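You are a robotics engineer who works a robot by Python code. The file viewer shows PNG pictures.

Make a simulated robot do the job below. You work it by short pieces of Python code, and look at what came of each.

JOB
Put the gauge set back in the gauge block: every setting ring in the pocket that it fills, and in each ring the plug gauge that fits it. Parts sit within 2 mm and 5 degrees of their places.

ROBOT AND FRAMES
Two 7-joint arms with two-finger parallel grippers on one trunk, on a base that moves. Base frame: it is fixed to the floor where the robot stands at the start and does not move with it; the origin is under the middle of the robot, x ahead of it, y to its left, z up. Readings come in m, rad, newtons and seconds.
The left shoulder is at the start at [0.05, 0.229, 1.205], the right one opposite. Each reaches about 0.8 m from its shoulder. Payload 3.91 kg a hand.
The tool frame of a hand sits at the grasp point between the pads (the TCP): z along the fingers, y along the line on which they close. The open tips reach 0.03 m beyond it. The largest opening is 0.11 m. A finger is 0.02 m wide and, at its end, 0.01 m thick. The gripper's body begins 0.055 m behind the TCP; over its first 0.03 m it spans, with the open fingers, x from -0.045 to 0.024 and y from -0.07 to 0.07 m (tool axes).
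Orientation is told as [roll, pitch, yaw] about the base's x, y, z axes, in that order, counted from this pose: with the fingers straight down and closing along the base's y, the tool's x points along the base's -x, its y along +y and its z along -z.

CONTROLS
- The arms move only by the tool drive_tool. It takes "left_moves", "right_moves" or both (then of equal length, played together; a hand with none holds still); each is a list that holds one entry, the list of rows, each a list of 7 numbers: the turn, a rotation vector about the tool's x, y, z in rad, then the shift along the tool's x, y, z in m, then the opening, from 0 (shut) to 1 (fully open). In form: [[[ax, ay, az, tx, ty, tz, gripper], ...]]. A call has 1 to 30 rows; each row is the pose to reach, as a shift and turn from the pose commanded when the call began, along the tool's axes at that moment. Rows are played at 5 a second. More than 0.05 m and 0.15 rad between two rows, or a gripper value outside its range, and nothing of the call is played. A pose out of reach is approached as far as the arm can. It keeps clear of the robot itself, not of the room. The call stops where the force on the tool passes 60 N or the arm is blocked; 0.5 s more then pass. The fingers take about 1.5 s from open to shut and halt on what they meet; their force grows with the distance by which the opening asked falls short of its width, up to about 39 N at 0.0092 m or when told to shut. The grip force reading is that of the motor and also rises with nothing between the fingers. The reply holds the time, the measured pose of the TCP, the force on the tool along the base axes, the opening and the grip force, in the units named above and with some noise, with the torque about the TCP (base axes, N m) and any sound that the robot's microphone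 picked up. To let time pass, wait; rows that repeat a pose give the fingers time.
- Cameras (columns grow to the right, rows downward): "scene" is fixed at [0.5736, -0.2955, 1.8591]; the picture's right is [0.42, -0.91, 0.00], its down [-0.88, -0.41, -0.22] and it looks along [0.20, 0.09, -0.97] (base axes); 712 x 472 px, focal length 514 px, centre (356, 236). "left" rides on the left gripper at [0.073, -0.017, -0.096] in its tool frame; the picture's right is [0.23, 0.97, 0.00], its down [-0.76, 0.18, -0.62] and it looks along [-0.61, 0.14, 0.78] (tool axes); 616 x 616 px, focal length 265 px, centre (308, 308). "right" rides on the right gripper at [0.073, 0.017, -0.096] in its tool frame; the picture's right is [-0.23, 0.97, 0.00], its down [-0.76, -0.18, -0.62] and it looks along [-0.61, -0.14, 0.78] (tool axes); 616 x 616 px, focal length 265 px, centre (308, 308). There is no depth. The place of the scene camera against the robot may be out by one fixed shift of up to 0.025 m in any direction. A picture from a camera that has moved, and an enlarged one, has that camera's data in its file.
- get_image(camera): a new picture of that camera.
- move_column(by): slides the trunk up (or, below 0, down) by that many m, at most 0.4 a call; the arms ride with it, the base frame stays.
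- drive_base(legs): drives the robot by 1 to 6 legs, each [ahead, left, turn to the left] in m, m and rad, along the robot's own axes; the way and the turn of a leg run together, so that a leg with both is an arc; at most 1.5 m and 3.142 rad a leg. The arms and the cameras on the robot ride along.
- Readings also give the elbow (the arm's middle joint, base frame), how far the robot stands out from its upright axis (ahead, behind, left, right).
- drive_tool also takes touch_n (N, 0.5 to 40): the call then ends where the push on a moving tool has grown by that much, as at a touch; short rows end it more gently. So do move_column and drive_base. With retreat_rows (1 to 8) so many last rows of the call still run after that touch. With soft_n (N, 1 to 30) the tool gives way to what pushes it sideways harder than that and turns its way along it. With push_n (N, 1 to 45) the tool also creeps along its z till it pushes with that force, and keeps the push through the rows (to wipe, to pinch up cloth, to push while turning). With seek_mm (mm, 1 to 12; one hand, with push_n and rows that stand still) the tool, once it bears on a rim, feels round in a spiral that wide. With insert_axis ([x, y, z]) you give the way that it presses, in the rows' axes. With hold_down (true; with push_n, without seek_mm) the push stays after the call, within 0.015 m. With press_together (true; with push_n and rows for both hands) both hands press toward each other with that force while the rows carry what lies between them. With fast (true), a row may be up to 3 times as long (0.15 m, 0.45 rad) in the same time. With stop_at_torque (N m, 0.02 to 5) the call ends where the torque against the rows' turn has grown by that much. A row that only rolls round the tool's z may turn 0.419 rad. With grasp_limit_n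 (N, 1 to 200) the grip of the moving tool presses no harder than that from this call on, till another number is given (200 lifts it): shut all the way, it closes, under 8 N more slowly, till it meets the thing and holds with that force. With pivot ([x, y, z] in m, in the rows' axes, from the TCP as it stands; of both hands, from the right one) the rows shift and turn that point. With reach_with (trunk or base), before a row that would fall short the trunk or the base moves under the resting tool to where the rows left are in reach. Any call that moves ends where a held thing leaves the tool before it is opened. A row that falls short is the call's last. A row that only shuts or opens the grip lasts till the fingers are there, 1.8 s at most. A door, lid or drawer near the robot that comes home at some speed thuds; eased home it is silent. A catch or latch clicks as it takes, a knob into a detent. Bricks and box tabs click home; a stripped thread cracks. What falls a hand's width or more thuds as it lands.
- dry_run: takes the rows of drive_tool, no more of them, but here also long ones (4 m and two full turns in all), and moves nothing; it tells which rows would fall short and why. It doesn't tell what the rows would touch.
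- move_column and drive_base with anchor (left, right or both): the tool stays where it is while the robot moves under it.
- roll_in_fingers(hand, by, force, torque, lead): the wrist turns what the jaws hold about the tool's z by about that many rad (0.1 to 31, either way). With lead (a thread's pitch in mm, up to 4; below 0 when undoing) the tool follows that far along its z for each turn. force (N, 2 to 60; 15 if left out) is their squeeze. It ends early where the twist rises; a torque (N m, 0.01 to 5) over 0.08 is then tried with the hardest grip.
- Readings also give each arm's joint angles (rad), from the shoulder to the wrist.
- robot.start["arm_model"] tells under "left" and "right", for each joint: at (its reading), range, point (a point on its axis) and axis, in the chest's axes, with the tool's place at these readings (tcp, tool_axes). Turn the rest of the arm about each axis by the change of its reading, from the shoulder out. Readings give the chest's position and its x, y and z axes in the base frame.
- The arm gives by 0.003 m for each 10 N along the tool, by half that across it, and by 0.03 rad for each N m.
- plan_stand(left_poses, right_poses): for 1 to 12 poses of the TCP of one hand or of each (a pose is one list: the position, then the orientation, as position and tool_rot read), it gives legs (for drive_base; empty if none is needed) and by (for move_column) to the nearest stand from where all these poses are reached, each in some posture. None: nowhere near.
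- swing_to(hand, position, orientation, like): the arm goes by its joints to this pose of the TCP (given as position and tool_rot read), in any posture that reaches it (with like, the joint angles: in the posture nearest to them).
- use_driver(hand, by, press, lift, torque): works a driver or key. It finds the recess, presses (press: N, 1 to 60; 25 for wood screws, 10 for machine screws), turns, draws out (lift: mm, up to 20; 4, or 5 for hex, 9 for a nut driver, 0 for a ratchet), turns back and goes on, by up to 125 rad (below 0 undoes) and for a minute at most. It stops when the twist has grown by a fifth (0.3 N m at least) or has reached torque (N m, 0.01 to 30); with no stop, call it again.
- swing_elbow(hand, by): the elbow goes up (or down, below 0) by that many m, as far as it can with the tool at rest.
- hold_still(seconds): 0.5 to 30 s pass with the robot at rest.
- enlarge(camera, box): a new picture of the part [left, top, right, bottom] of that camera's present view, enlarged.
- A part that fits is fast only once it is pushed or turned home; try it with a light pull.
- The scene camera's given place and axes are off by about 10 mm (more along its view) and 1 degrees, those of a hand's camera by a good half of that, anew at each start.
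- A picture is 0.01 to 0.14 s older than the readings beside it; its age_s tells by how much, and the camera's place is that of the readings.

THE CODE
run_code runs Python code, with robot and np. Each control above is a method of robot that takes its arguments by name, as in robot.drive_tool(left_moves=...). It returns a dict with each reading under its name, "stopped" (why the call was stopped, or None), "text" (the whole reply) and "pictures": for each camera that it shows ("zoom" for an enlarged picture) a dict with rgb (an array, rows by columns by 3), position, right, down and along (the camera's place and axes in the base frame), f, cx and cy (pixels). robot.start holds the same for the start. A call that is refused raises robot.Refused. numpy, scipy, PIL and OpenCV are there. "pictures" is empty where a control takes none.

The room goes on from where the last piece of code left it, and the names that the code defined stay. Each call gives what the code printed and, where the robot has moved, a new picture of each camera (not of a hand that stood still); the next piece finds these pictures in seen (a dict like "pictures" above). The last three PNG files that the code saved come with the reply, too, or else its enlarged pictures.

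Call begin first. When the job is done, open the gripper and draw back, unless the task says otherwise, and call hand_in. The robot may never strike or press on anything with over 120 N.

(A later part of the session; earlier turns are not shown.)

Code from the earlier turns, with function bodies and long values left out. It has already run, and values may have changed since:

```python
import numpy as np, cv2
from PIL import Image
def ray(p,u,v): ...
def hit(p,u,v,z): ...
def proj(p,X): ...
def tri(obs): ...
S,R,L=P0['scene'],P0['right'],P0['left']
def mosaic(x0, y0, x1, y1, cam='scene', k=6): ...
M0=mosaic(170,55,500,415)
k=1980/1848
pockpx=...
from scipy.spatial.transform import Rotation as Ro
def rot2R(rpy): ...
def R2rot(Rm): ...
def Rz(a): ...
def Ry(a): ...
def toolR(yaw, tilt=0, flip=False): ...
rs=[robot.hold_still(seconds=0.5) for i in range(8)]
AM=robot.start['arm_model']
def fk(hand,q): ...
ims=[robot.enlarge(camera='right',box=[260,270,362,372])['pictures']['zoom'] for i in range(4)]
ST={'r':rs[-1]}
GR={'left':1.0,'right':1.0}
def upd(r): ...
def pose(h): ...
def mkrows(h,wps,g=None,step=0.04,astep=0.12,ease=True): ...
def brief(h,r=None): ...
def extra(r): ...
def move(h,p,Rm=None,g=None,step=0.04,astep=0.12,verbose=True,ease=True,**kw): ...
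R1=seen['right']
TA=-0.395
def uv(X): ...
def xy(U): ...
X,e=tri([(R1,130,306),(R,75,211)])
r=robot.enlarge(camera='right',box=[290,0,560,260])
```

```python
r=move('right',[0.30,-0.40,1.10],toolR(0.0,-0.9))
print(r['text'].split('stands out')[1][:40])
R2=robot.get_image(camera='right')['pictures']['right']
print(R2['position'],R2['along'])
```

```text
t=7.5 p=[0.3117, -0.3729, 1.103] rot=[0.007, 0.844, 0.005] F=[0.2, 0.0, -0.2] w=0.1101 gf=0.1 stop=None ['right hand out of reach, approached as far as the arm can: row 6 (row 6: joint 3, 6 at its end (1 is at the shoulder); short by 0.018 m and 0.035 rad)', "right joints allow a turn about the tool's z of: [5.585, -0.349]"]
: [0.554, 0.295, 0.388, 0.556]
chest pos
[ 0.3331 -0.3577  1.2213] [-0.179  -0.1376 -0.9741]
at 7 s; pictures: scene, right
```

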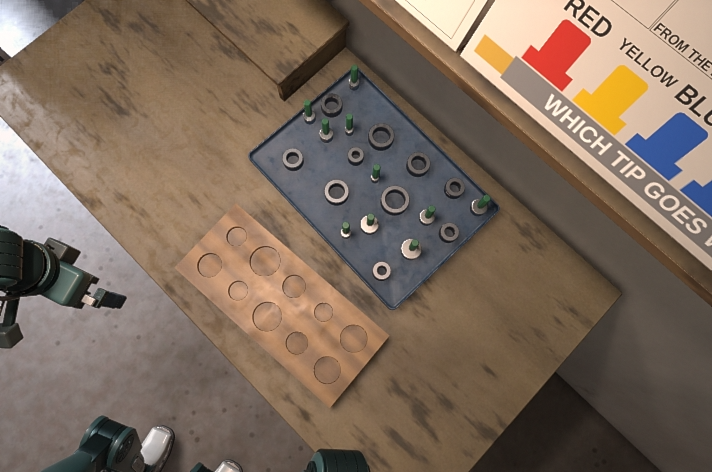

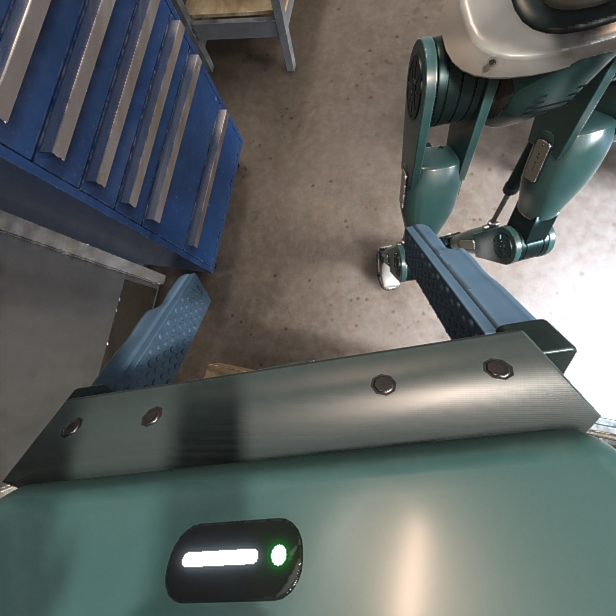

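```python
print(tri([(R2,403,190),(R1,324,103)]))
print(tri([(R2,428,146),(R1,358,68)]))
print(tri([(R2,537,160),(R1,460,86)]))
for y in (-0.19,-0.21,-0.23):
    d=ray(R2,413,90);o=R2['position'];print(o+d*(y-o[1])/d[1])
print('cabinet',hit(R2,214,272,0.05),hit(R2,243,143,0.05),'chair',hit(R2,292,70,0), 'left leg',hit(R1,520,98,0))
def ik(hand,p,Rm,q0,it=60):
    q=np.array(q0,float);rg=np.array(AM[hand]['range']);mid=rg.mean(1);half=(rg[:,1]-rg[:,0])/2
    for i in range(it):
        t,Rt,pts,axs=fk(hand,q)
        e=np.r_[p-t,0.3*Ro.from_matrix(Rm@Rt.T).as_rotvec()]
        J=np.vstack([np.cross(axs,t-pts).T,0.3*axs.T])
        Ji=J.T@np.linalg.inv(J@J.T+1e-4*np.eye(6))
        n=-((q-mid)/half)**5*0.15
        dq=Ji@e+(np.eye(7)-Ji@J)@n*(i<it-8)
        dq*=min(1,0.4/(np.abs(dq).max()+1e-9))
        q=np.clip(q+dq,rg[:,0],rg[:,1])
    t,Rt,pts,axs=fk(hand,q)
    return q,np.linalg.norm(p-t)+0.3*np.linalg.norm(Ro.from_matrix(Rm@Rt.T).as_rotvec()),np.min(np.minimum(q-rg[:,0],rg[:,1]-q)),pts[3]
for cz in (1.205,1.28):
  for rel in ([0.05,-0.80],[0.25,-0.78],[-0.15,-0.78],[0.05,-0.6],[0.05,-0.36],[0.2,-0.36],[-0.15,-0.42],[0.3,-0.36]):
    q,e,m,el=ik('right',np.array([*rel,0.95-cz]),toolR(-np.pi/2),AM['right']['at'])
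    print(cz,rel,q.round(2),round(e,3),round(m,2),el.round(2))
```

```text
(array([ 0.0106, -0.193 ,  0.6978]), [array([ 1.6, -9.5]), array([-0.5, 11.3])])
(array([-0.1149, -0.0966,  0.6154]), [array([-0. , -0.3]), array([0. , 0.3])])
(array([0.0057, 0.0846, 0.654 ]), [array([ 0.1, -0.9]), array([-0.1,  1. ])])
[-0.0586 -0.19    0.8321]
[-0.0119 -0.21    0.8785]
[ 0.0348 -0.23    0.9249]
cabinet [-0.144 -0.959  0.05 ] [-0.8147 -0.7307  0.05  ] chair [-1.2356 -0.4141  0.    ] left leg [-0.2665  0.6333  0.    ]
1.205 [0.05, -0.8] [ 1.46  1.95 -1.86  0.83 -1.26  1.31 -2.74] 0.0 0.26 [-0.05 -0.52  0.01]
1.205 [0.25, -0.78] [ 0.98  1.53 -1.26  0.66 -1.36  1.38 -2.46] 0.0 0.54 [ 0.08 -0.54 -0.01]
1.205 [-0.15, -0.78] [ 1.69  2.25 -1.78  0.67 -1.53  1.44 -3.  ] 0.044 0.0 [-0.13 -0.48 -0.03]
1.205 [0.05, -0.6] [ 0.93  2.41 -1.74  1.95 -1.28  0.86 -2.19] 0.0 0.16 [-0.13 -0.45  0.13]
1.205 [0.05, -0.36] [ 0.46  2.57 -1.77  2.51 -2.23  0.46 -1.04] 0.219 0.0 [-0.07 -0.41  0.22]
1.205 [0.2, -0.36] [ 0.73  1.95 -1.22  2.51 -1.81  1.09 -0.83] 0.043 0.0 [-0.01 -0.52  0.08]
1.205 [-0.15, -0.42] [ 0.63  2.57 -2.47  2.32 -0.94  0.24 -3.  ] 0.13 0.0 [-0.11 -0.41  0.19]
1.205 [0.3, -0.36] [ 0.9   1.58 -1.16  2.29 -1.74  1.37 -0.85] 0.0 0.23 [ 0.07 -0.54 -0.  ]
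1.28 [0.05, -0.8] [ 2.03  1.94 -2.27  0.69 -1.47  1.28 -2.78] 0.0 0.22 [-0.03 -0.52 -0.06]
1.28 [0.25, -0.78] [ 0.82  1.38 -1.31  0.47 -1.18  1.24 -2.57] 0.0 0.43 [ 0.11 -0.53 -0.05]
1.28 [-0.15, -0.78] [ 1.96  2.2  -1.96  0.47 -1.62  1.34 -3.  ] 0.072 0.0 [-0.1  -0.49 -0.07]
1.28 [0.05, -0.6] [ 0.82  2.2  -1.9   1.86 -1.25  0.57 -2.17] 0.0 0.36 [-0.08 -0.49  0.11]
1.28 [0.05, -0.36] [ 0.88  2.2  -2.2   2.51 -2.64  0.73 -0.76] 0.098 0.0 [-0.09 -0.49  0.1 ]
1.28 [0.2, -0.36] [ 0.56  1.76 -1.33  2.45 -2.11  0.98 -0.69] 0.0 0.06 [ 0.03 -0.54  0.04]
1.28 [-0.15, -0.42] [ 0.84  2.57 -2.57  2.21 -2.09  0.07 -1.89] 0.049 0.0 [-0.15 -0.41  0.16]
1.28 [0.3, -0.36] [ 0.75  1.49 -1.25  2.19 -1.92  1.21 -0.82] 0.0 0.32 [ 0.08 -0.54 -0.03]
at 7 s; pictures: none, as the robot has not moved
```

```python
r=move('right',[0.36,-0.25,1.135],toolR(0,0))
r=move('left',[0.40,0.25,1.12],toolR(1.7,0.0))
print(r['left_joint angles'],r['left_elbow'],r['stands out'])
```

```text
t=9.8 p=[0.3583, -0.2507, 1.1353] rot=[-0.001, 0.005, 0.007] F=[0.6, 0.4, -0.1] w=0.1101 gf=0.0 stop=None ["right joints allow a turn about the tool's z of: [5.236, -0.873]"]
t=13.6 p=[0.3982, 0.2503, 1.1187] rot=[-0.005, 0.002, 1.7] F=[0.4, 0.3, 0.4] w=0.1099 gf=0.1 stop=None ["left joints allow a turn about the tool's z of: [2.443, -3.491]"]
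[2.047, 1.025, -1.796, 2.0, -1.276, 1.635, -0.482] [0.21, 0.4858, 1.2803] [0.469, 0.295, 0.55, 0.556]
at 14 s; pictures: scene, right, left
```

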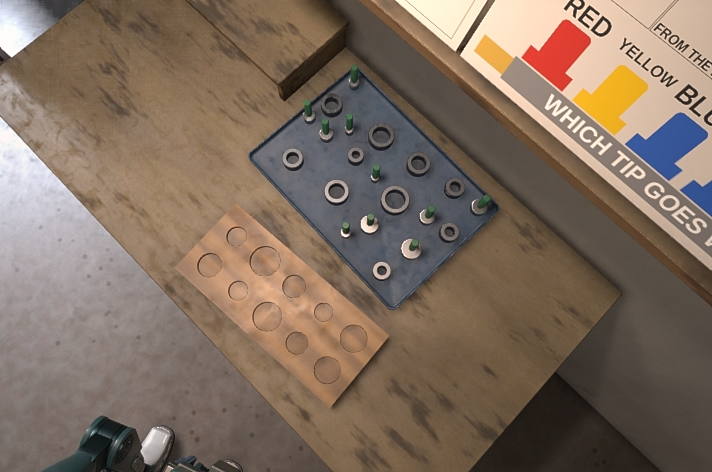

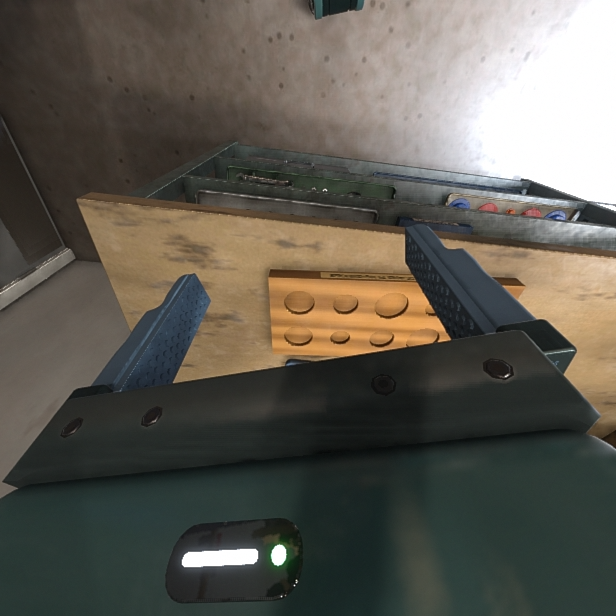

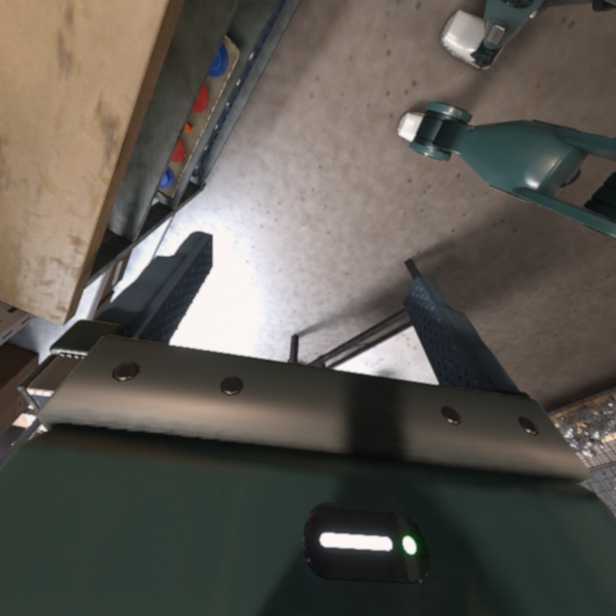

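```python
L1=seen['left']
print(hit(L1,410,261,0),hit(L1,296,335,0))
r=move('left',[0.36,0.33,1.16],toolR(1.8,0.9))
print(r['left_joint angles'],r['left_elbow'],r['stands out'])
L2=robot.get_image(camera='left')['pictures']['left']
Image.fromarray(L2['rgb'][::-1,::-1]).save('a.png')
```

```text
[-0.2876  0.6095  0.    ] [0.0863 1.3132 0.    ]
t=16.0 p=[0.3611, 0.3297, 1.1608] rot=[0.005, -0.9, 1.794] F=[0.1, -0.3, 0.5] w=0.1099 gf=0.0 stop=None ["left joints allow a turn about the tool's z of: [2.618, -3.316]"]
[2.436, 0.656, -2.379, 2.026, -1.335, 2.011, -0.372] [0.2251, 0.4087, 1.3892] [0.448, 0.295, 0.479, 0.556]
at 16 s; pictures: scene, left, a.png
```

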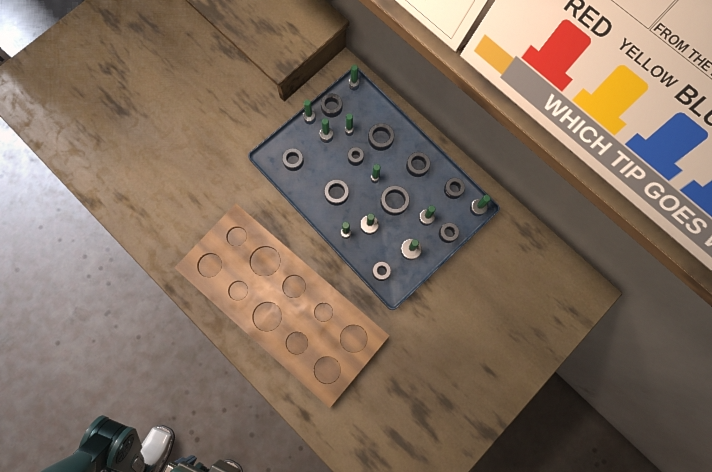

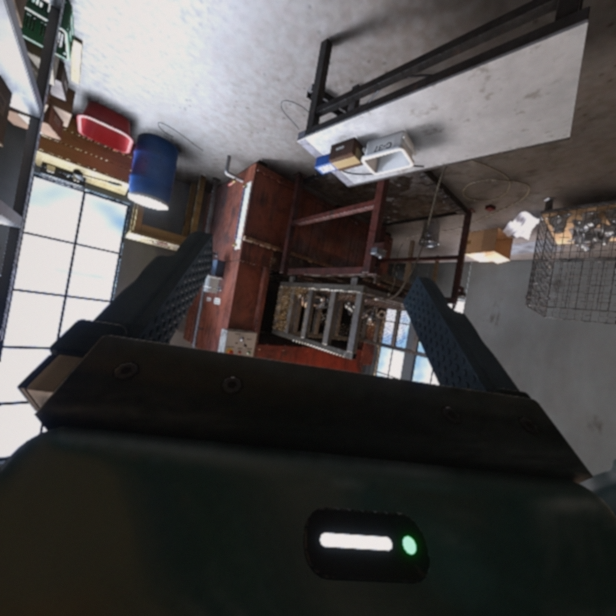

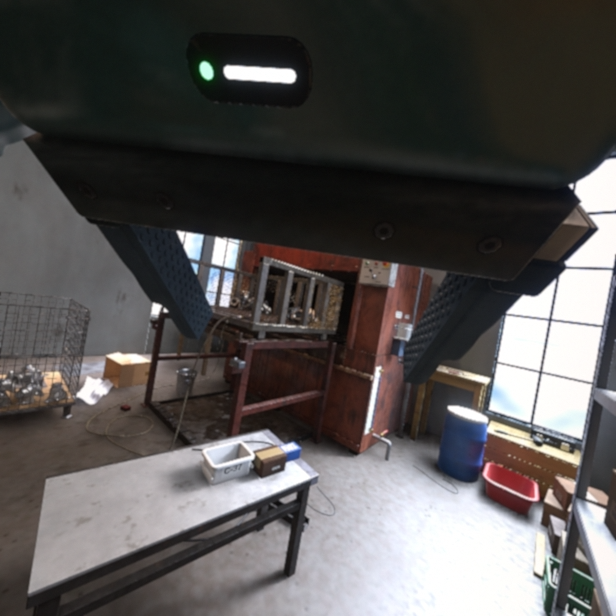

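```python
r=move('left',[0.34,0.25,1.13],toolR(0.3,0.0))
def base():
    return np.array(ST['r']['robot x, y, heading'])
def goto(u,v,hd,verbose=True):
    b=base(); t=xy([u,v,0])[:2]
    d=Rz(-b[2])[:2,:2]@(t-b[:2]); dh=hd-b[2]
    legs=[[float(d[0]),float(d[1]),0.0]]
    if abs(dh)>0.03: legs.append([0.0,0.0,float(dh)])
    r=upd(robot.drive_base(legs=legs))
    b=base()
    if verbose or r['stopped']: print('base',b,'uv',uv([b[0],b[1],0])[:2],r['stopped'],extra(r))
    return r
HD=1.12
r=goto(0.05,-0.05,HD)
print(r['text'])
```

```text
t=19.9 p=[0.341, 0.2489, 1.1301] rot=[0.004, -0.002, 0.303] F=[-0.2, 0.4, 0.2] w=0.1099 gf=0.0 stop=None ["left joints allow a turn about the tool's z of: [1.222, -4.887]"]
base [ 0.0292 -0.0653  1.129 ] uv [ 0.0521 -0.049 ] None []
time: 24.0
left_position: [-0.0499, 0.3491, 1.1299]
left_tool_rot: [0.003, -0.001, 1.431]
left_contact_force: [-0.1, 0.2, -0.4]
left_moment: [0.0, 0.01, -0.01]
left_width: 0.1099
left_finger_force: 0.0
left_joint angles: [2.344, 1.091, -2.028, 2.197, -1.161, 1.58, -1.812]
left_elbow: [-0.3461, 0.301, 1.3099]
right_position: [0.4085, 0.1507, 1.1347]
right_tool_rot: [-0.003, -0.001, 1.132]
right_contact_force: [-0.6, 0.2, 0.2]
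right_moment: [0.0, -0.01, -0.01]
right_width: 0.1101
right_finger_force: 0.1
right_joint angles: [2.416, 1.033, -2.126, 2.128, -1.129, 1.538, -2.176]
right_elbow: [0.5436, -0.1167, 1.328]
trunk travel left (down, up): [-0.426, 0.077]
robot x, y, heading: [0.0292, -0.0653, 1.129]
stands out: [0.405, 0.295, 0.563, 0.556]
chest position: [0.0287, -0.0657, 1.2047]
chest axes: [[0.4298, 0.9029, 0.0], [-0.9029, 0.4298, 0.0002], [0.0001, -0.0001, 1.0]]
at 24 s; pictures: scene, right, left
```

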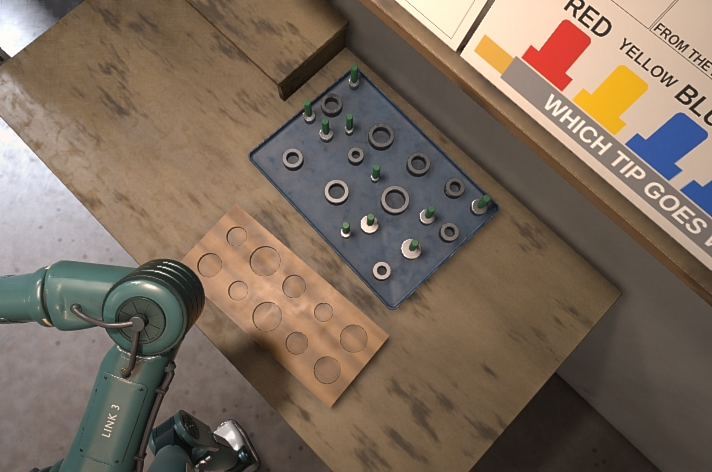

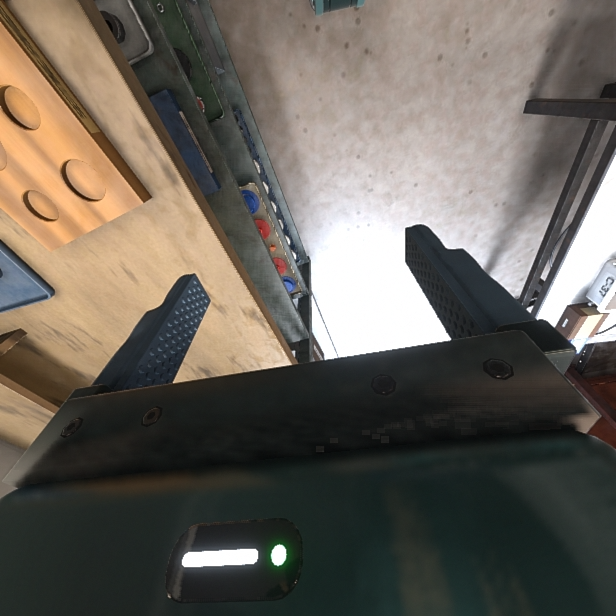

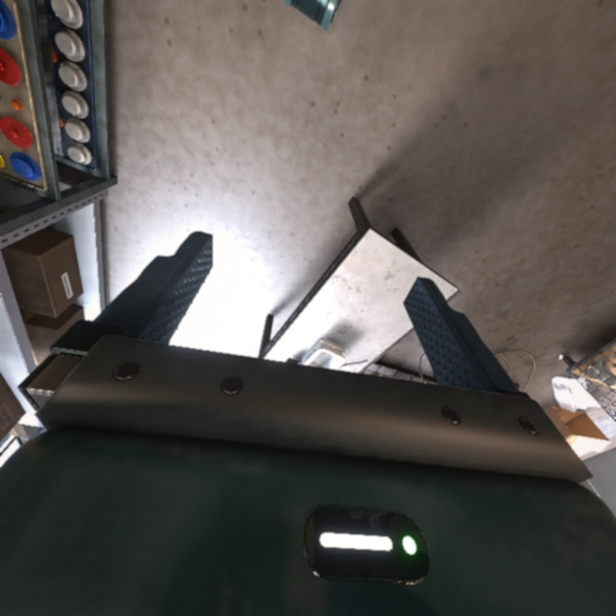

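```python
def snap(cam='right',box=(0,0,616,400),k=3):
    x0,y0,x1,y1=box
    w0,h0,f0,cx0,cy0=(712,472,514.3,356,236) if cam=='scene' else (616,616,265.1,308,308)
    W=int((x1-x0)*k);H=int((y1-y0)*k)
    out=np.zeros((H,W,3),np.uint8)
    f=f0*k; cx=(cx0-x0)*k; cy=(cy0-y0)*k
    bw,bh=int(w0/k),int(h0/k); sw,sh=bw-4,bh-4
    for y in range(y0,y1,sh):
        for x in range(x0,x1,sw):
            xa=min(max(x-2,0),w0-bw);ya=min(max(y-2,0),h0-bh)
            z=robot.enlarge(camera=cam,box=[xa,ya,xa+bw,ya+bh])['pictures']['zoom']
            s=z['f']/f
            M=np.array([[s,0,z['cx']-s*cx+0.5*s-0.5],[0,s,z['cy']-s*cy+0.5*s-0.5]])
            w=cv2.warpAffine(z['rgb'],M,(W,H),flags=cv2.INTER_CUBIC|cv2.WARP_INVERSE_MAP)
            a,b=(x-x0)*k,(y-y0)*k
            out[b:b+sh*k,a:a+sw*k]=w[b:b+sh*k,a:a+sw*k]
    p={kk:np.array(z[kk]) for kk in('position','right','down','along')}
    p.update(rgb=out,f=f,cx=cx,cy=cy,cam=cam,base=base())
    if cam!='scene':
        p['tcp'],p['R']=pose(cam); p['q']=np.array(ST['r'][cam+'_joint angles']);p['w']=ST['r'][cam+'_width']
    return p
def save(img,name='a.png',w=None):
    img=np.ascontiguousarray(img)
    if w and img.shape[1]>w: img=cv2.resize(img,(w,int(img.shape[0]*w/img.shape[1])),interpolation=cv2.INTER_AREA)
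    Image.fromarray(img).save(name)
def settle(h='right',t=0.5):
    return upd(robot.hold_still(seconds=t))
CAL=[]
r=move('right',xy([0.66,0.12,1.06]),toolR(TA)); settle(); print(r['right_joint angles'])
CAL.append(snap())
save(CAL[-1]['rgb'],w=1200)
```

```text
t=27.4 p=[0.6564, -0.1473, 1.0636] rot=[-0.001, 0.003, -0.397] F=[0.5, -0.4, -0.8] w=0.1101 gf=0.0 stop=None ["right joints allow a turn about the tool's z of: [4.887, -1.047]"]
[1.62, 2.08, -1.433, 1.831, -1.545, 1.752, -1.866]
at 28 s; pictures: scene, right, a.png
```

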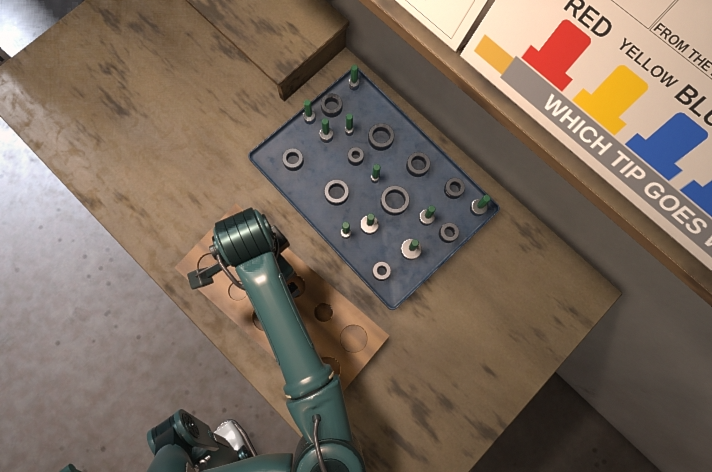

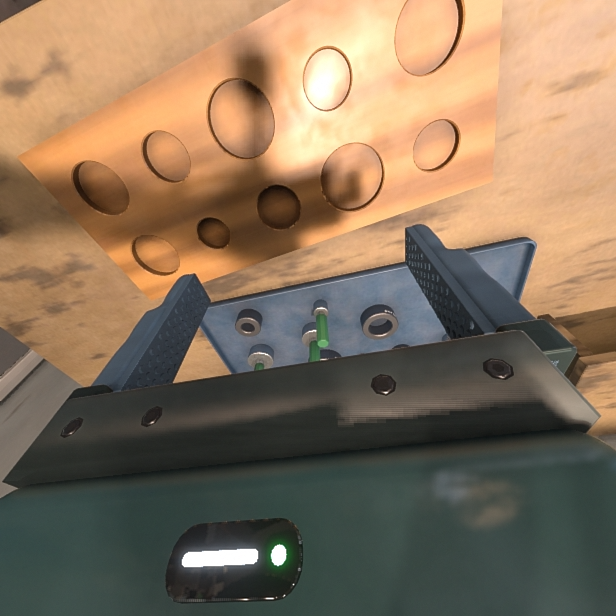

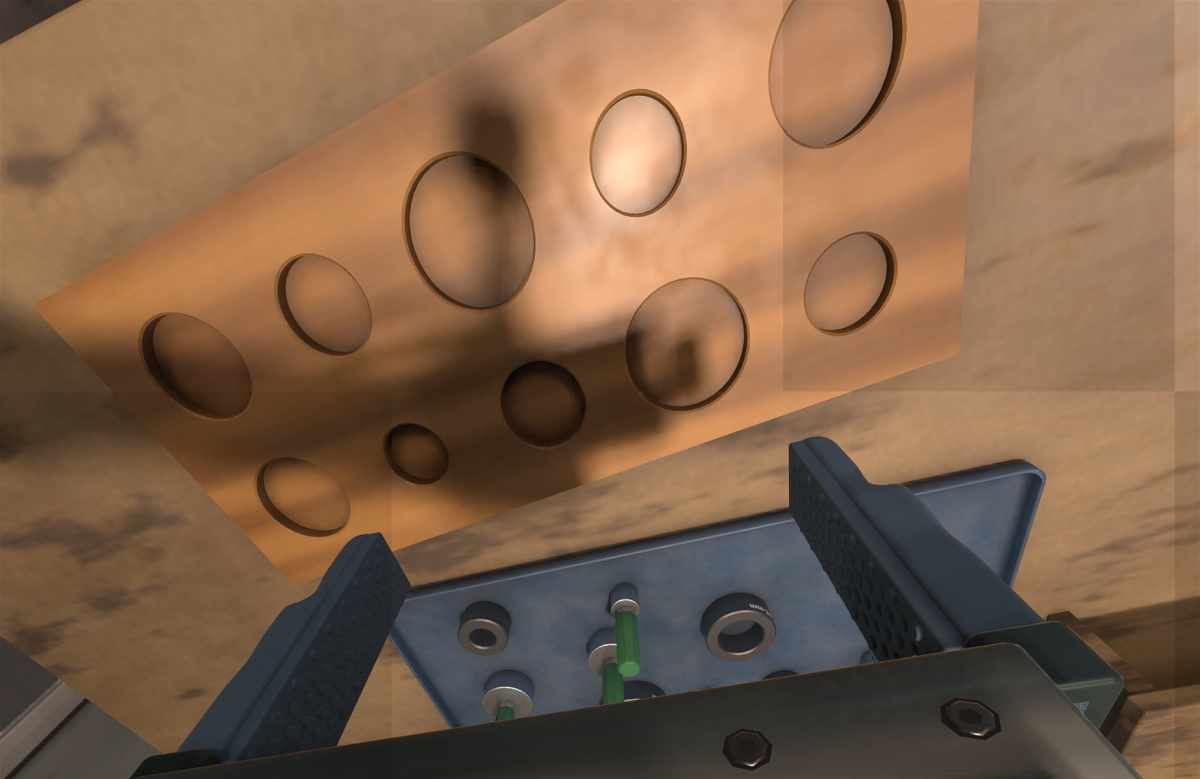

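```python
views=[([0.60,0.10,1.08],TA,-0.25),([0.62,0.14,1.02],TA+0.8,0),([0.60,0.16,1.05],TA+1.55,0),([0.58,0.10,1.04],TA+2.4,0),([0.62,0.12,1.01],TA+0.1,0.0),([0.62,0.06,1.04],TA-0.7,0),([0.72,0.15,1.10],TA+0.3,-0.3)]
for U,yaw,tilt in views:
    tg=xy(U)
    r=move('right',tg,toolR(yaw,tilt),verbose=False); settle()
    print('err',pose('right')[0]-tg,r['right_joint angles'],r['chest position'])
    CAL.append(snap(box=(0,0,603,400)))
save(np.vstack([np.hstack([cv2.resize(c['rgb'],(452,300),interpolation=cv2.INTER_AREA) for c in CAL[i:i+4]]) for i in (0,4)]))
```

```text
t=29.3 p=[0.5917, -0.1359, 1.0776] rot=[0.001, 0.248, -0.396] F=[0.4, 0.2, 0.2] w=0.1101 gf=0.0 stop=None ["right joints allow a turn about the tool's z of: [5.411, -1.222]"]
err [-0.0004  0.0024 -0.0023] [1.487, 2.161, -1.372, 1.922, -1.241, 1.74, -1.815] [0.029, -0.0656, 1.2105]
t=32.1 p=[0.6264, -0.1102, 1.0196] rot=[-0.001, 0.003, 0.407] F=[0.2, 0.4, -0.7] w=0.1101 gf=0.0 stop=None ["right joints allow a turn about the tool's z of: [5.411, -0.349]"]
err [-0.0001 -0.0008 -0.0001] [1.442, 2.068, -1.492, 1.976, -1.529, 1.517, -2.512] [0.0291, -0.0667, 1.2081]
t=34.4 p=[0.6168, -0.0885, 1.043] rot=[-0.003, 0.001, 0.987] F=[-0.7, 0.2, -0.1] w=0.1101 gf=0.1 stop=None ['right hand out of reach, approached as far as the arm can: row 7 (row 7: joint 7 at its end (1 is at the shoulder); short by 0.003 m and 0.07 rad)', "right joints allow a turn about the tool's z of: [5.934, 0.0]"]
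err [ 0.0016 -0.0052 -0.0069] [1.691, 2.014, -1.56, 2.005, -1.571, 1.702, -3.009] [0.0294, -0.065, 1.2086]
t=35.5 p=[0.6161, -0.0878, 1.0429] rot=[-0.002, 0.002, 0.993] F=[-0.1, 0.1, -1.0] w=0.1101 gf=0.1 stop=None ['right hand out of reach, approached as far as the arm can: row 2 (row 2: joint 7 at its end (1 is at the shoulder); short by 0.007 m and 0.105 rad)', "right joints allow a turn about the tool's z of: [5.934, 0.0]"]
err [0.0422 0.0431 0.0029] [1.688, 2.016, -1.559, 2.012, -1.567, 1.702, -3.011] [0.0295, -0.0651, 1.2085]
t=38.9 p=[0.6173, -0.1277, 1.0095] rot=[0.0, -0.006, -0.292] F=[0.1, -0.1, -0.7] w=0.1101 gf=0.1 stop=None ["right joints allow a turn about the tool's z of: [4.887, -1.047]"]
err [-0.0011  0.0003 -0.0004] [1.628, 2.133, -1.607, 2.016, -1.599, 1.593, -1.84] [0.0292, -0.0663, 1.2023]
t=41.5 p=[0.5955, -0.1827, 1.041] rot=[0.001, 0.0, -1.097] F=[-0.1, -0.1, -0.3] w=0.1101 gf=0.0 stop=None ["right joints allow a turn about the tool's z of: [4.189, -1.745]"]
err [0.0005 0.0004 0.001 ] [1.653, 2.318, -1.504, 2.072, -1.557, 1.707, -1.164] [0.0283, -0.0659, 1.2041]
t=44.7 p=[0.7224, -0.1385, 1.0985] rot=[-0.001, 0.306, -0.09] F=[0.0, -0.7, -0.1] w=0.1101 gf=0.0 stop=None ["right joints allow a turn about the tool's z of: [6.283, -0.524]"]
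err [ 0.      0.0003 -0.0016] [1.019, 1.789, -0.923, 1.183, -1.309, 1.951, -2.436] [0.0294, -0.0666, 1.199]
at 45 s; pictures: scene, right, a.png
```

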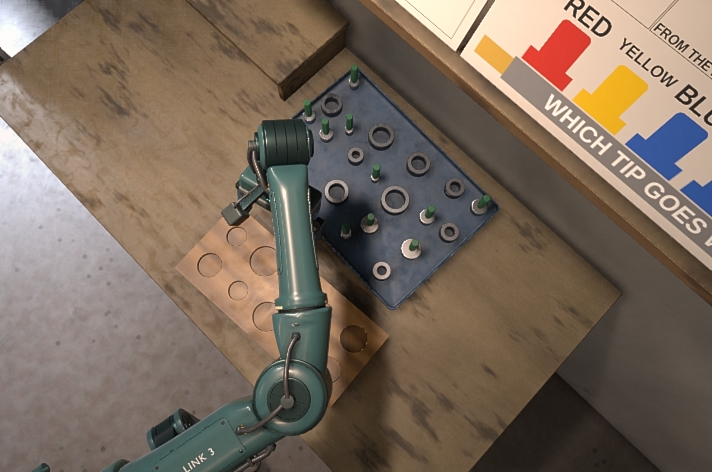

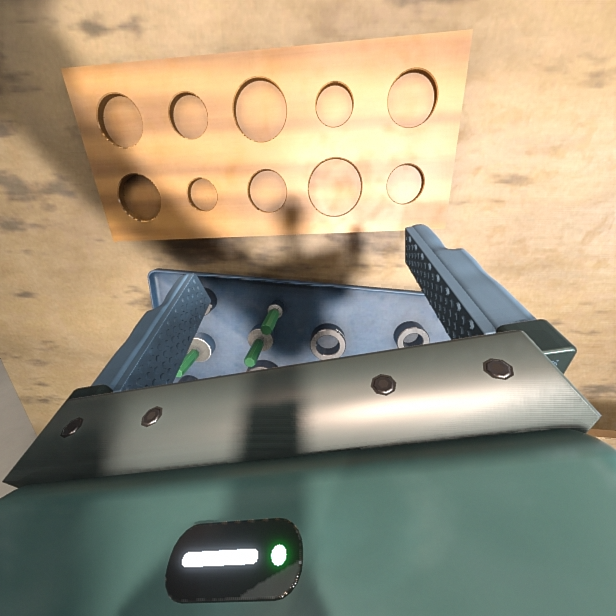

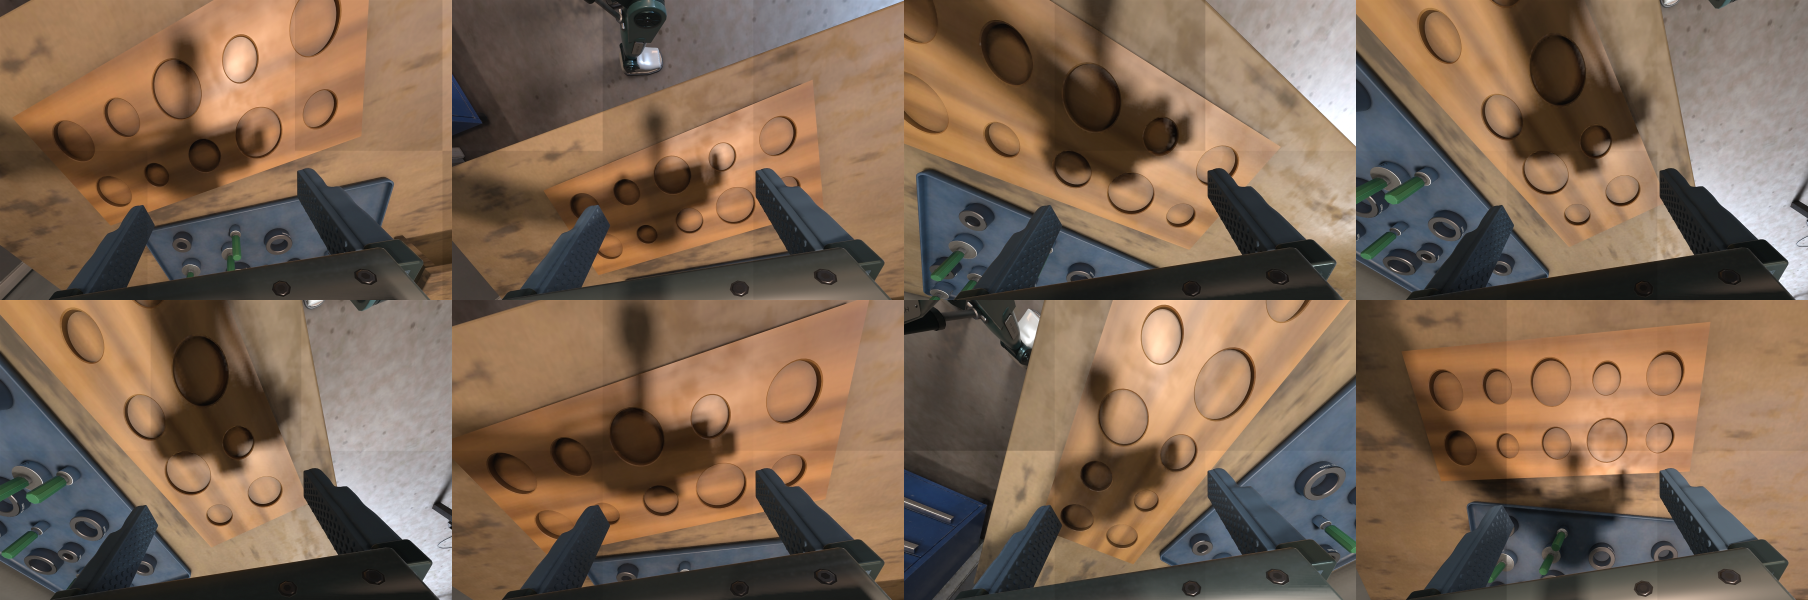

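```python
from scipy.optimize import least_squares
from scipy import ndimage as ndi
def sample(p,X,img=None):
    if img is None:
        if 'g' not in p: p['g']=np.log(p['rgb'].astype(np.float32).mean(2)+8)
        img=p['g']
    uvp=proj(p,X)-0.5
    return ndi.map_coordinates(img,[uvp[...,1],uvp[...,0]],order=1,cval=np.nan)
def rect(p,c,z,size,res):
    nu,nv=int(size[0]/res),int(size[1]/res)
    a=(np.arange(nu)-nu/2+0.5)*res;b=(np.arange(nv)-nv/2+0.5)*res
    A,B=np.meshgrid(-a,-b,indexing='ij')
    X=np.stack([A,B,0*A],-1)@Rz(TA).T+np.array([c[0],c[1],z])
    q=(proj(p,X)-0.5).astype(np.float32)
    return cv2.remap(p['rgb'],q[...,0],q[...,1],cv2.INTER_CUBIC)
# hand-picked pocket centres in CAL[0] and CAL[7] (616-scale pixels)
px0=dict(k0=(436,145),k1=(353,176),k2=(279,207),k3=(213,233),k4=(156,255),k6=(328,78),k7=(241,118),k8=(167,156),k9=(101,187))
px7=dict(k0=(405,183),k1=(335,187),k2=(268,190),k3=(203,194),k4=(140,197),k5=(412,98),k6=(335,104),k7=(260,110),k8=(189,116),k9=(121,121))
for n in px0:
    X,e=tri([(CAL[0],px0[n][0]*3,px0[n][1]*3),(CAL[7],px7[n][0]*3,px7[n][1]*3)]);print(n,X,e)
cb=[0.60,-0.13]
save(np.vstack([np.hstack([rect(c,cb,0.895,(0.26,0.46),0.001) for c in (CAL+[M0])[i:i+3]]) for i in (0,3,6)]))
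```

```text
k0 [ 0.6881 -0.0317  0.8818] [array([-5.6,  3.5]), array([ 4.6, -1.4])]
k1 [ 0.6683 -0.1051  0.8756] [array([-6. ,  3.5]), array([ 5.5, -1.1])]
k2 [ 0.648  -0.1803  0.8808] [array([-2.9,  1.3]), array([2.9, 0. ])]
k3 [ 0.6277 -0.2572  0.8786] [array([-1. ,  0.3]), array([1. , 0.2])]
k4 [ 0.6068 -0.3333  0.8774] [array([-2.8,  0.8]), array([3. , 0.6])]
k6 [ 0.5934 -0.085   0.8791] [array([-5. ,  3.7]), array([ 4.3, -1.2])]
k7 [ 0.5705 -0.1617  0.8703] [array([-5.4,  2.6]), array([4.9, 0. ])]
k8 [ 0.5505 -0.2391  0.8713] [array([-4.1,  1. ]), array([3.7, 0.9])]
k9 [ 0.5282 -0.3178  0.8695] [array([-1.8,  0.2]), array([1.6, 0.6])]
at 45 s; pictures: a.png
```

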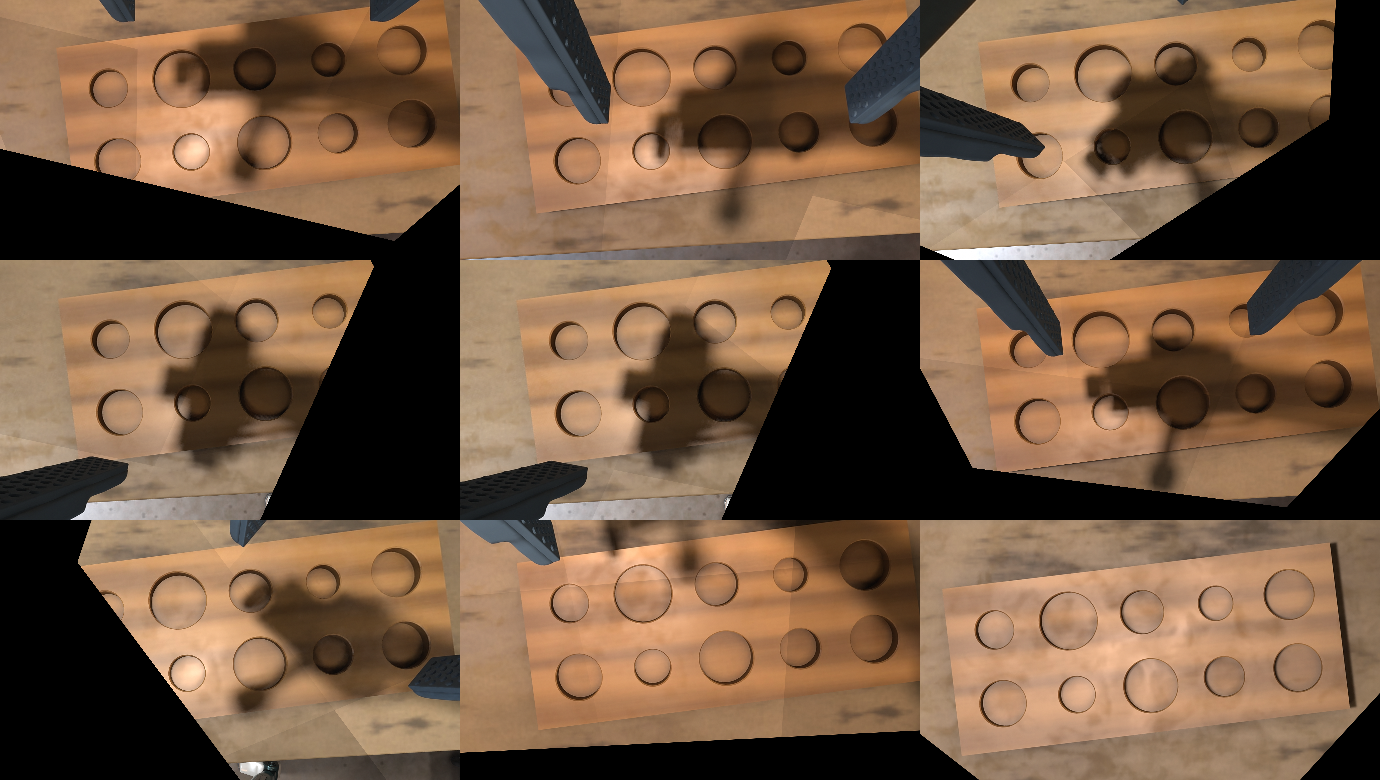

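```python
def circ(c,r,th):
    r=np.asarray(r,float)
    return np.stack([c[0]+np.multiply.outer(np.cos(th),r),c[1]+np.multiply.outer(np.sin(th),r),np.full((len(th),)+r.shape,c[2])],-1)
def polar(p,c,r0,r1,n=120,dr=0.00005,img=None):
    th=np.arange(n)*2*np.pi/n; rr=np.arange(r0,r1,dr)
    return th,rr,sample(p,circ(c,rr,th),img)
def hough(p,c,rmin,rmax,span,sign=1,st=0.0005,img=None):
    th=np.arange(48)*2*np.pi/48; rr=np.arange(rmin,rmax,st/2); best=(-9,)
    for dx in np.arange(-span,span+1e-9,st):
        for dy in np.arange(-span,span+1e-9,st):
            cc=np.array(c)+[dx,dy,0]
            v=sample(p,circ(cc,rr,th),img); g=(v[:,3:]-v[:,:-3])
            g=np.abs(g) if sign==0 else g*sign
            s=np.nan_to_num(np.clip(g,-0.1,0.2)).mean(0); i=s.argmax()
            if s[i]>best[0]: best=(s[i],cc,rr[i]+0.75*st)
    return best
def edges(p,c,r,win,sign=1,n=120,sig=3,thr=0.002,img=None):
    th,rr,v=polar(p,c,r-win-0.0006,r+win+0.0006,n,img=img)
    g=ndi.gaussian_filter1d(v,sig,axis=1,order=1)
    g=np.abs(g) if sign==0 else g*sign
    m=(np.abs(rr-r)<=win); out=[]
    for i in range(n):
        gi=g[i]
        if np.isnan(gi).any(): continue
        j=np.where(m,gi,-9).argmax()
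        if gi[j]<thr or not(m[j-1] and m[j+1]): continue
        den=gi[j-1]-2*gi[j]+gi[j+1]; o=0.5*(gi[j-1]-gi[j+1])/den if den<0 else 0
        out.append((th[i],rr[j]+o*0.00005,gi[j]))
    out=np.array(out).reshape(-1,3)
    return np.stack([c[0]+out[:,1]*np.cos(out[:,0]),c[1]+out[:,1]*np.sin(out[:,0]),np.full(len(out),c[2])],-1),out
def fitc(X,c,r,fixr=False,fs=0.0001):
    f=lambda a:np.hypot(X[:,0]-a[0],X[:,1]-a[1])-(r if fixr else a[2])
    s=least_squares(f,[c[0],c[1],r],loss='cauchy',f_scale=fs,x_scale=0.001)
    res=f(s.x)
    return np.array([s.x[0],s.x[1],c[2]]),(r if fixr else s.x[2]),res
def refine(p,c,r,sign=1,wins=(0.001,0.0006,0.0004),fixr=False,img=None,**kw):
    for w in wins:
        X,o=edges(p,c,r,w,sign,img=img,**kw)
        if len(X)<15: return c,r,X,np.ones(len(X))
        c,r,res=fitc(X,c,r,fixr)
    return c,r,X,res
ZB=0.875
PK={}
for n,(u,v) in pockpx.items():
    c=hit(M0,u*k,v*k,ZB)
    s,c,r=hough(M0,c,0.016,0.033,0.001)
    c,r,X,res=refine(M0,c,r)
    PK[n]=dict(c=c,r=r,X=X[np.abs(res)<0.0003])
    print(n,c,round(2000*r,2),len(X),(np.abs(res)<0.0003).sum(),round(np.median(np.abs(res))*1000,3))
ks=list(PK)
print([round(np.linalg.norm(PK[ks[i]]['c']-PK[ks[i+1]]['c'])*1000,2) for i in range(9)],[round(np.linalg.norm(PK[ks[i]]['c']-PK[ks[i+5]]['c'])*1000,2) for i in range(5)])
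save(np.zeros((8,8,3),np.uint8))
```

```text
k0 [0.6806 0.0122 0.875 ] 40.53 120 120 0.04
k1 [ 0.6599 -0.0609  0.875 ] 60.34 120 120 0.054
k2 [ 0.6394 -0.1339  0.875 ] 45.36 120 120 0.033
k3 [ 0.6185 -0.2073  0.875 ] 35.25 96 93 0.059
k4 [ 0.5983 -0.2794  0.875 ] 52.18 120 120 0.027
k5 [0.6077 0.033  0.875 ] 48.5 120 120 0.044
k6 [ 0.5871 -0.0402  0.875 ] 38.5 120 120 0.037
k7 [ 0.5666 -0.1132  0.875 ] 56.39 120 120 0.027
k8 [ 0.5463 -0.1868  0.875 ] 41.27 102 95 0.075
k9 [ 0.5256 -0.2595  0.875 ] 49.26 105 99 0.082
[np.float64(75.91), np.float64(75.83), np.float64(76.32), np.float64(74.93), np.float64(312.56), np.float64(75.98), np.float64(75.9), np.float64(76.27), np.float64(75.66)] [np.float64(75.78), np.float64(75.68), np.float64(75.71), np.float64(75.07), np.float64(75.34)]
at 45 s; pictures: a.png
```

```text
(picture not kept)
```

```python
good=['k0','k1','k2','k4','k5','k6','k7']
A=np.array([[1,int(n[1])%5,int(n[1])//5] for n in good]);co=np.linalg.lstsq(A,np.array([PK[n]['c'] for n in good]),rcond=None)[0]
print(co,(A@co-np.array([PK[n]['c'] for n in good]))*1000)
strips=[]
for n in PK:
    c=np.array([1,int(n[1])%5,int(n[1])//5])@co
    s,c,r=hough(M0,c,0.016,0.033,0.0,st=0.0003)
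    c,r,X,res=refine(M0,c,r,wins=(0.0004,0.0003,0.0003))
    PK[n]=dict(c=c,r=r,X=X[np.abs(res)<0.0003])
    print(n,c,round(2000*r,2),len(X),(np.abs(res)<0.0003).sum(),round(np.median(np.abs(res))*1000,3))
    th,rr,v=polar(M0,c,r-0.004,r+0.002,n=120)
    s=np.clip((np.exp(v)-8),0,255).astype(np.uint8); s[::6,80]=255
    strips.append(s)
save(np.hstack(strips))
```

```text
[[ 0.6805  0.0121  0.875 ]
 [-0.0206 -0.0729  0.    ]
 [-0.0728  0.0207 -0.    ]] [[-0.0299 -0.0406  0.    ]
 [ 0.0366  0.0746  0.    ]
 [ 0.0081  0.1373  0.    ]
 [-0.0148 -0.1713  0.    ]
 [ 0.0013 -0.1843 -0.    ]
 [-0.009   0.0327  0.    ]
 [ 0.0078  0.1516  0.    ]]
k0 [0.6806 0.0122 0.875 ] 40.53 120 120 0.04
k1 [ 0.6599 -0.0609  0.875 ] 60.34 120 120 0.054
k2 [ 0.6394 -0.1339  0.875 ] 45.36 120 120 0.033
k3 [ 0.6188 -0.2067  0.875 ] 36.36 120 120 0.022
k4 [ 0.5983 -0.2794  0.875 ] 52.18 120 120 0.027
k5 [0.6077 0.033  0.875 ] 48.5 120 120 0.044
k6 [ 0.5871 -0.0402  0.875 ] 38.5 120 120 0.037
k7 [ 0.5666 -0.1132  0.875 ] 56.39 120 120 0.027
k8 [ 0.5461 -0.1862  0.875 ] 42.34 120 120 0.029
k9 [ 0.5256 -0.2589  0.875 ] 50.32 120 120 0.029
at 45 s; pictures: a.png
```

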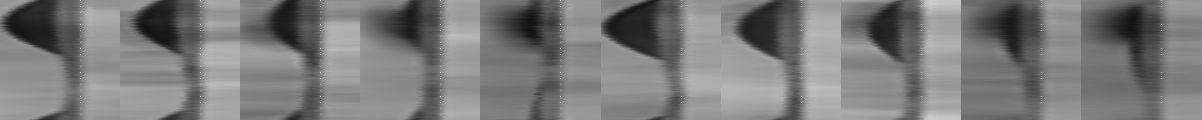

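```python
# nominal camera mount in the tool frame
def camR(p): return np.stack([p['right'],p['down'],p['along']],1)
for c in CAL: print(c['R'].T@(c['position']-c['tcp']),Ro.from_matrix(c['R'].T@camR(c)).as_rotvec())
from scipy.optimize import minimize
def ortho(M): 
    U,s,Vt=np.linalg.svd(M); return U@Vt
def corr(p,dt,dw):
    q=dict(p); Rc=ortho(camR(p)); q['position']=p['position']+Rc@dt
    Rn=Rc@Ro.from_rotvec(dw).as_matrix(); q['right'],q['down'],q['along']=Rn.T
    return q
def rigid(A,B):
    a,b=A.mean(0),B.mean(0);H=(A-a)[:,:2].T@(B-b)[:,:2]
    an=np.arctan2(H[0,1]-H[1,0],H[0,0]+H[1,1]);return an,b-Rz(an)@a
names=[n for n in px0]
Ah=np.array([hit(CAL[7],px7[n][0]*3,px7[n][1]*3,ZB) for n in px7]);As=np.array([PK[n]['c'] for n in px7])
an,tt=rigid(As,Ah);print(an,tt,np.abs(As@Rz(an).T+tt-Ah).max())
C0={n:Rz(an)@PK[n]['c']+tt for n in PK}
OBS=[]
for i,p in enumerate(CAL):
    line=[]
    for n in PK:
        uvp=proj(p,circ(C0[n],PK[n]['r']+0.003,np.arange(8)*np.pi/4))
        if uvp.min()<0 or uvp[:,0].max()>p['rgb'].shape[1] or uvp[:,1].max()>1000: continue
        s,c,r=hough(p,C0[n],PK[n]['r']-0.001,PK[n]['r']+0.0015,0.008,st=0.0008)
        c,r,X,res=refine(p,c,r)
        ok=np.abs(res)<0.0003
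        line.append(f"{n}:{(c-C0[n])[0]*1000:.1f},{(c-C0[n])[1]*1000:.1f},{(r-PK[n]['r'])*1000:.1f},{ok.sum()}")
        if ok.sum()>70: OBS.append((i,n,proj(p,X[ok])))
    print(i,' '.join(line))
```

```text
[ 0.0739  0.0163 -0.0949] [-0.4789 -0.6011  1.7224]
[ 0.0722  0.0157 -0.0965] [-0.478  -0.6043  1.7236]
[ 0.0728  0.0164 -0.0957] [-0.478  -0.6033  1.7234]
[ 0.0735  0.0157 -0.0957] [-0.4773 -0.6013  1.725 ]
[ 0.0733  0.0178 -0.0957] [-0.4804 -0.603   1.7237]
[ 0.0724  0.0166 -0.0954] [-0.4818 -0.6018  1.7223]
[ 0.0718  0.0163 -0.0949] [-0.4785 -0.6006  1.7208]
[ 0.0733  0.015  -0.0947] [-0.4768 -0.6037  1.7223]
0.01039510469449591 [ 0.0051 -0.0558 -0.    ] 0.006869813796584245
0 k0:6.9,8.1,1.0,120 k1:5.1,4.4,0.8,90 k2:4.5,1.1,0.1,119 k3:3.4,-2.7,-0.0,104 k4:2.3,-6.4,0.7,94 k6:2.0,5.6,1.0,120 k7:0.9,2.6,0.9,88 k8:-0.4,-1.3,0.4,94 k9:-1.9,-5.5,0.5,103
1 k0:9.0,7.7,-0.3,32 k1:8.6,4.3,0.7,97 k2:7.7,1.0,0.4,90 k3:7.1,-2.9,-0.0,108 k5:6.2,8.0,0.4,97 k6:5.0,4.8,0.3,93 k7:4.1,2.0,0.8,85 k8:3.3,-1.8,0.4,96 k9:2.3,-5.9,0.5,64
2 k0:8.3,8.0,-0.6,16 k1:5.0,-7.9,0.7,20 k2:-4.5,-4.2,0.7,45 k3:9.2,-5.5,-0.2,28 k5:8.3,4.7,-0.4,31 k6:8.2,3.5,0.5,49 k7:8.5,-0.3,0.8,69 k8:8.0,-4.6,0.3,108
3 k0:4.0,8.0,0.0,0 k1:-5.0,7.5,1.0,18 k2:5.7,7.7,0.2,18 k5:-6.4,7.2,0.8,0 k6:-3.6,-6.2,-0.3,21 k7:8.6,0.5,0.3,44
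4 k0:6.9,6.4,0.5,0 k1:6.8,-8.2,-0.2,20 k2:8.1,7.7,0.9,15 k5:8.3,6.6,0.6,15 k6:-3.1,-4.6,-0.6,28 k7:8.0,3.6,0.9,51
5 k0:7.0,6.5,-0.3,53 k1:8.0,4.7,0.3,45 k2:9.3,0.5,0.2,104 k3:8.6,-4.4,1.1,74 k4:6.7,-8.2,0.6,77 k5:7.3,8.0,-0.4,61 k6:5.9,5.8,0.5,90 k7:5.2,1.6,0.6,110 k8:3.8,-2.6,0.3,107 k9:2.3,-7.0,0.5,101
6 k1:7.0,8.4,0.1,49 k2:5.8,6.7,0.4,93 k3:5.0,3.3,0.2,96 k4:4.0,-0.5,0.5,99 k6:4.4,9.5,-0.1,38 k7:2.4,7.9,0.9,85 k8:1.5,3.8,0.1,107 k9:0.2,0.3,0.4,107
7 k0:4.1,4.6,0.1,96 k1:3.9,1.8,0.7,87 k2:2.7,-0.3,0.4,93 k3:1.8,-3.7,0.2,95 k4:0.6,-7.8,0.3,101 k5:1.4,5.4,0.3,95 k6:-0.1,3.1,0.9,120 k7:-0.3,0.1,0.6,90 k8:-1.5,-3.2,0.3,90 k9:-3.0,-6.6,0.4,99
at 45 s; pictures: none, as the robot has not moved
```

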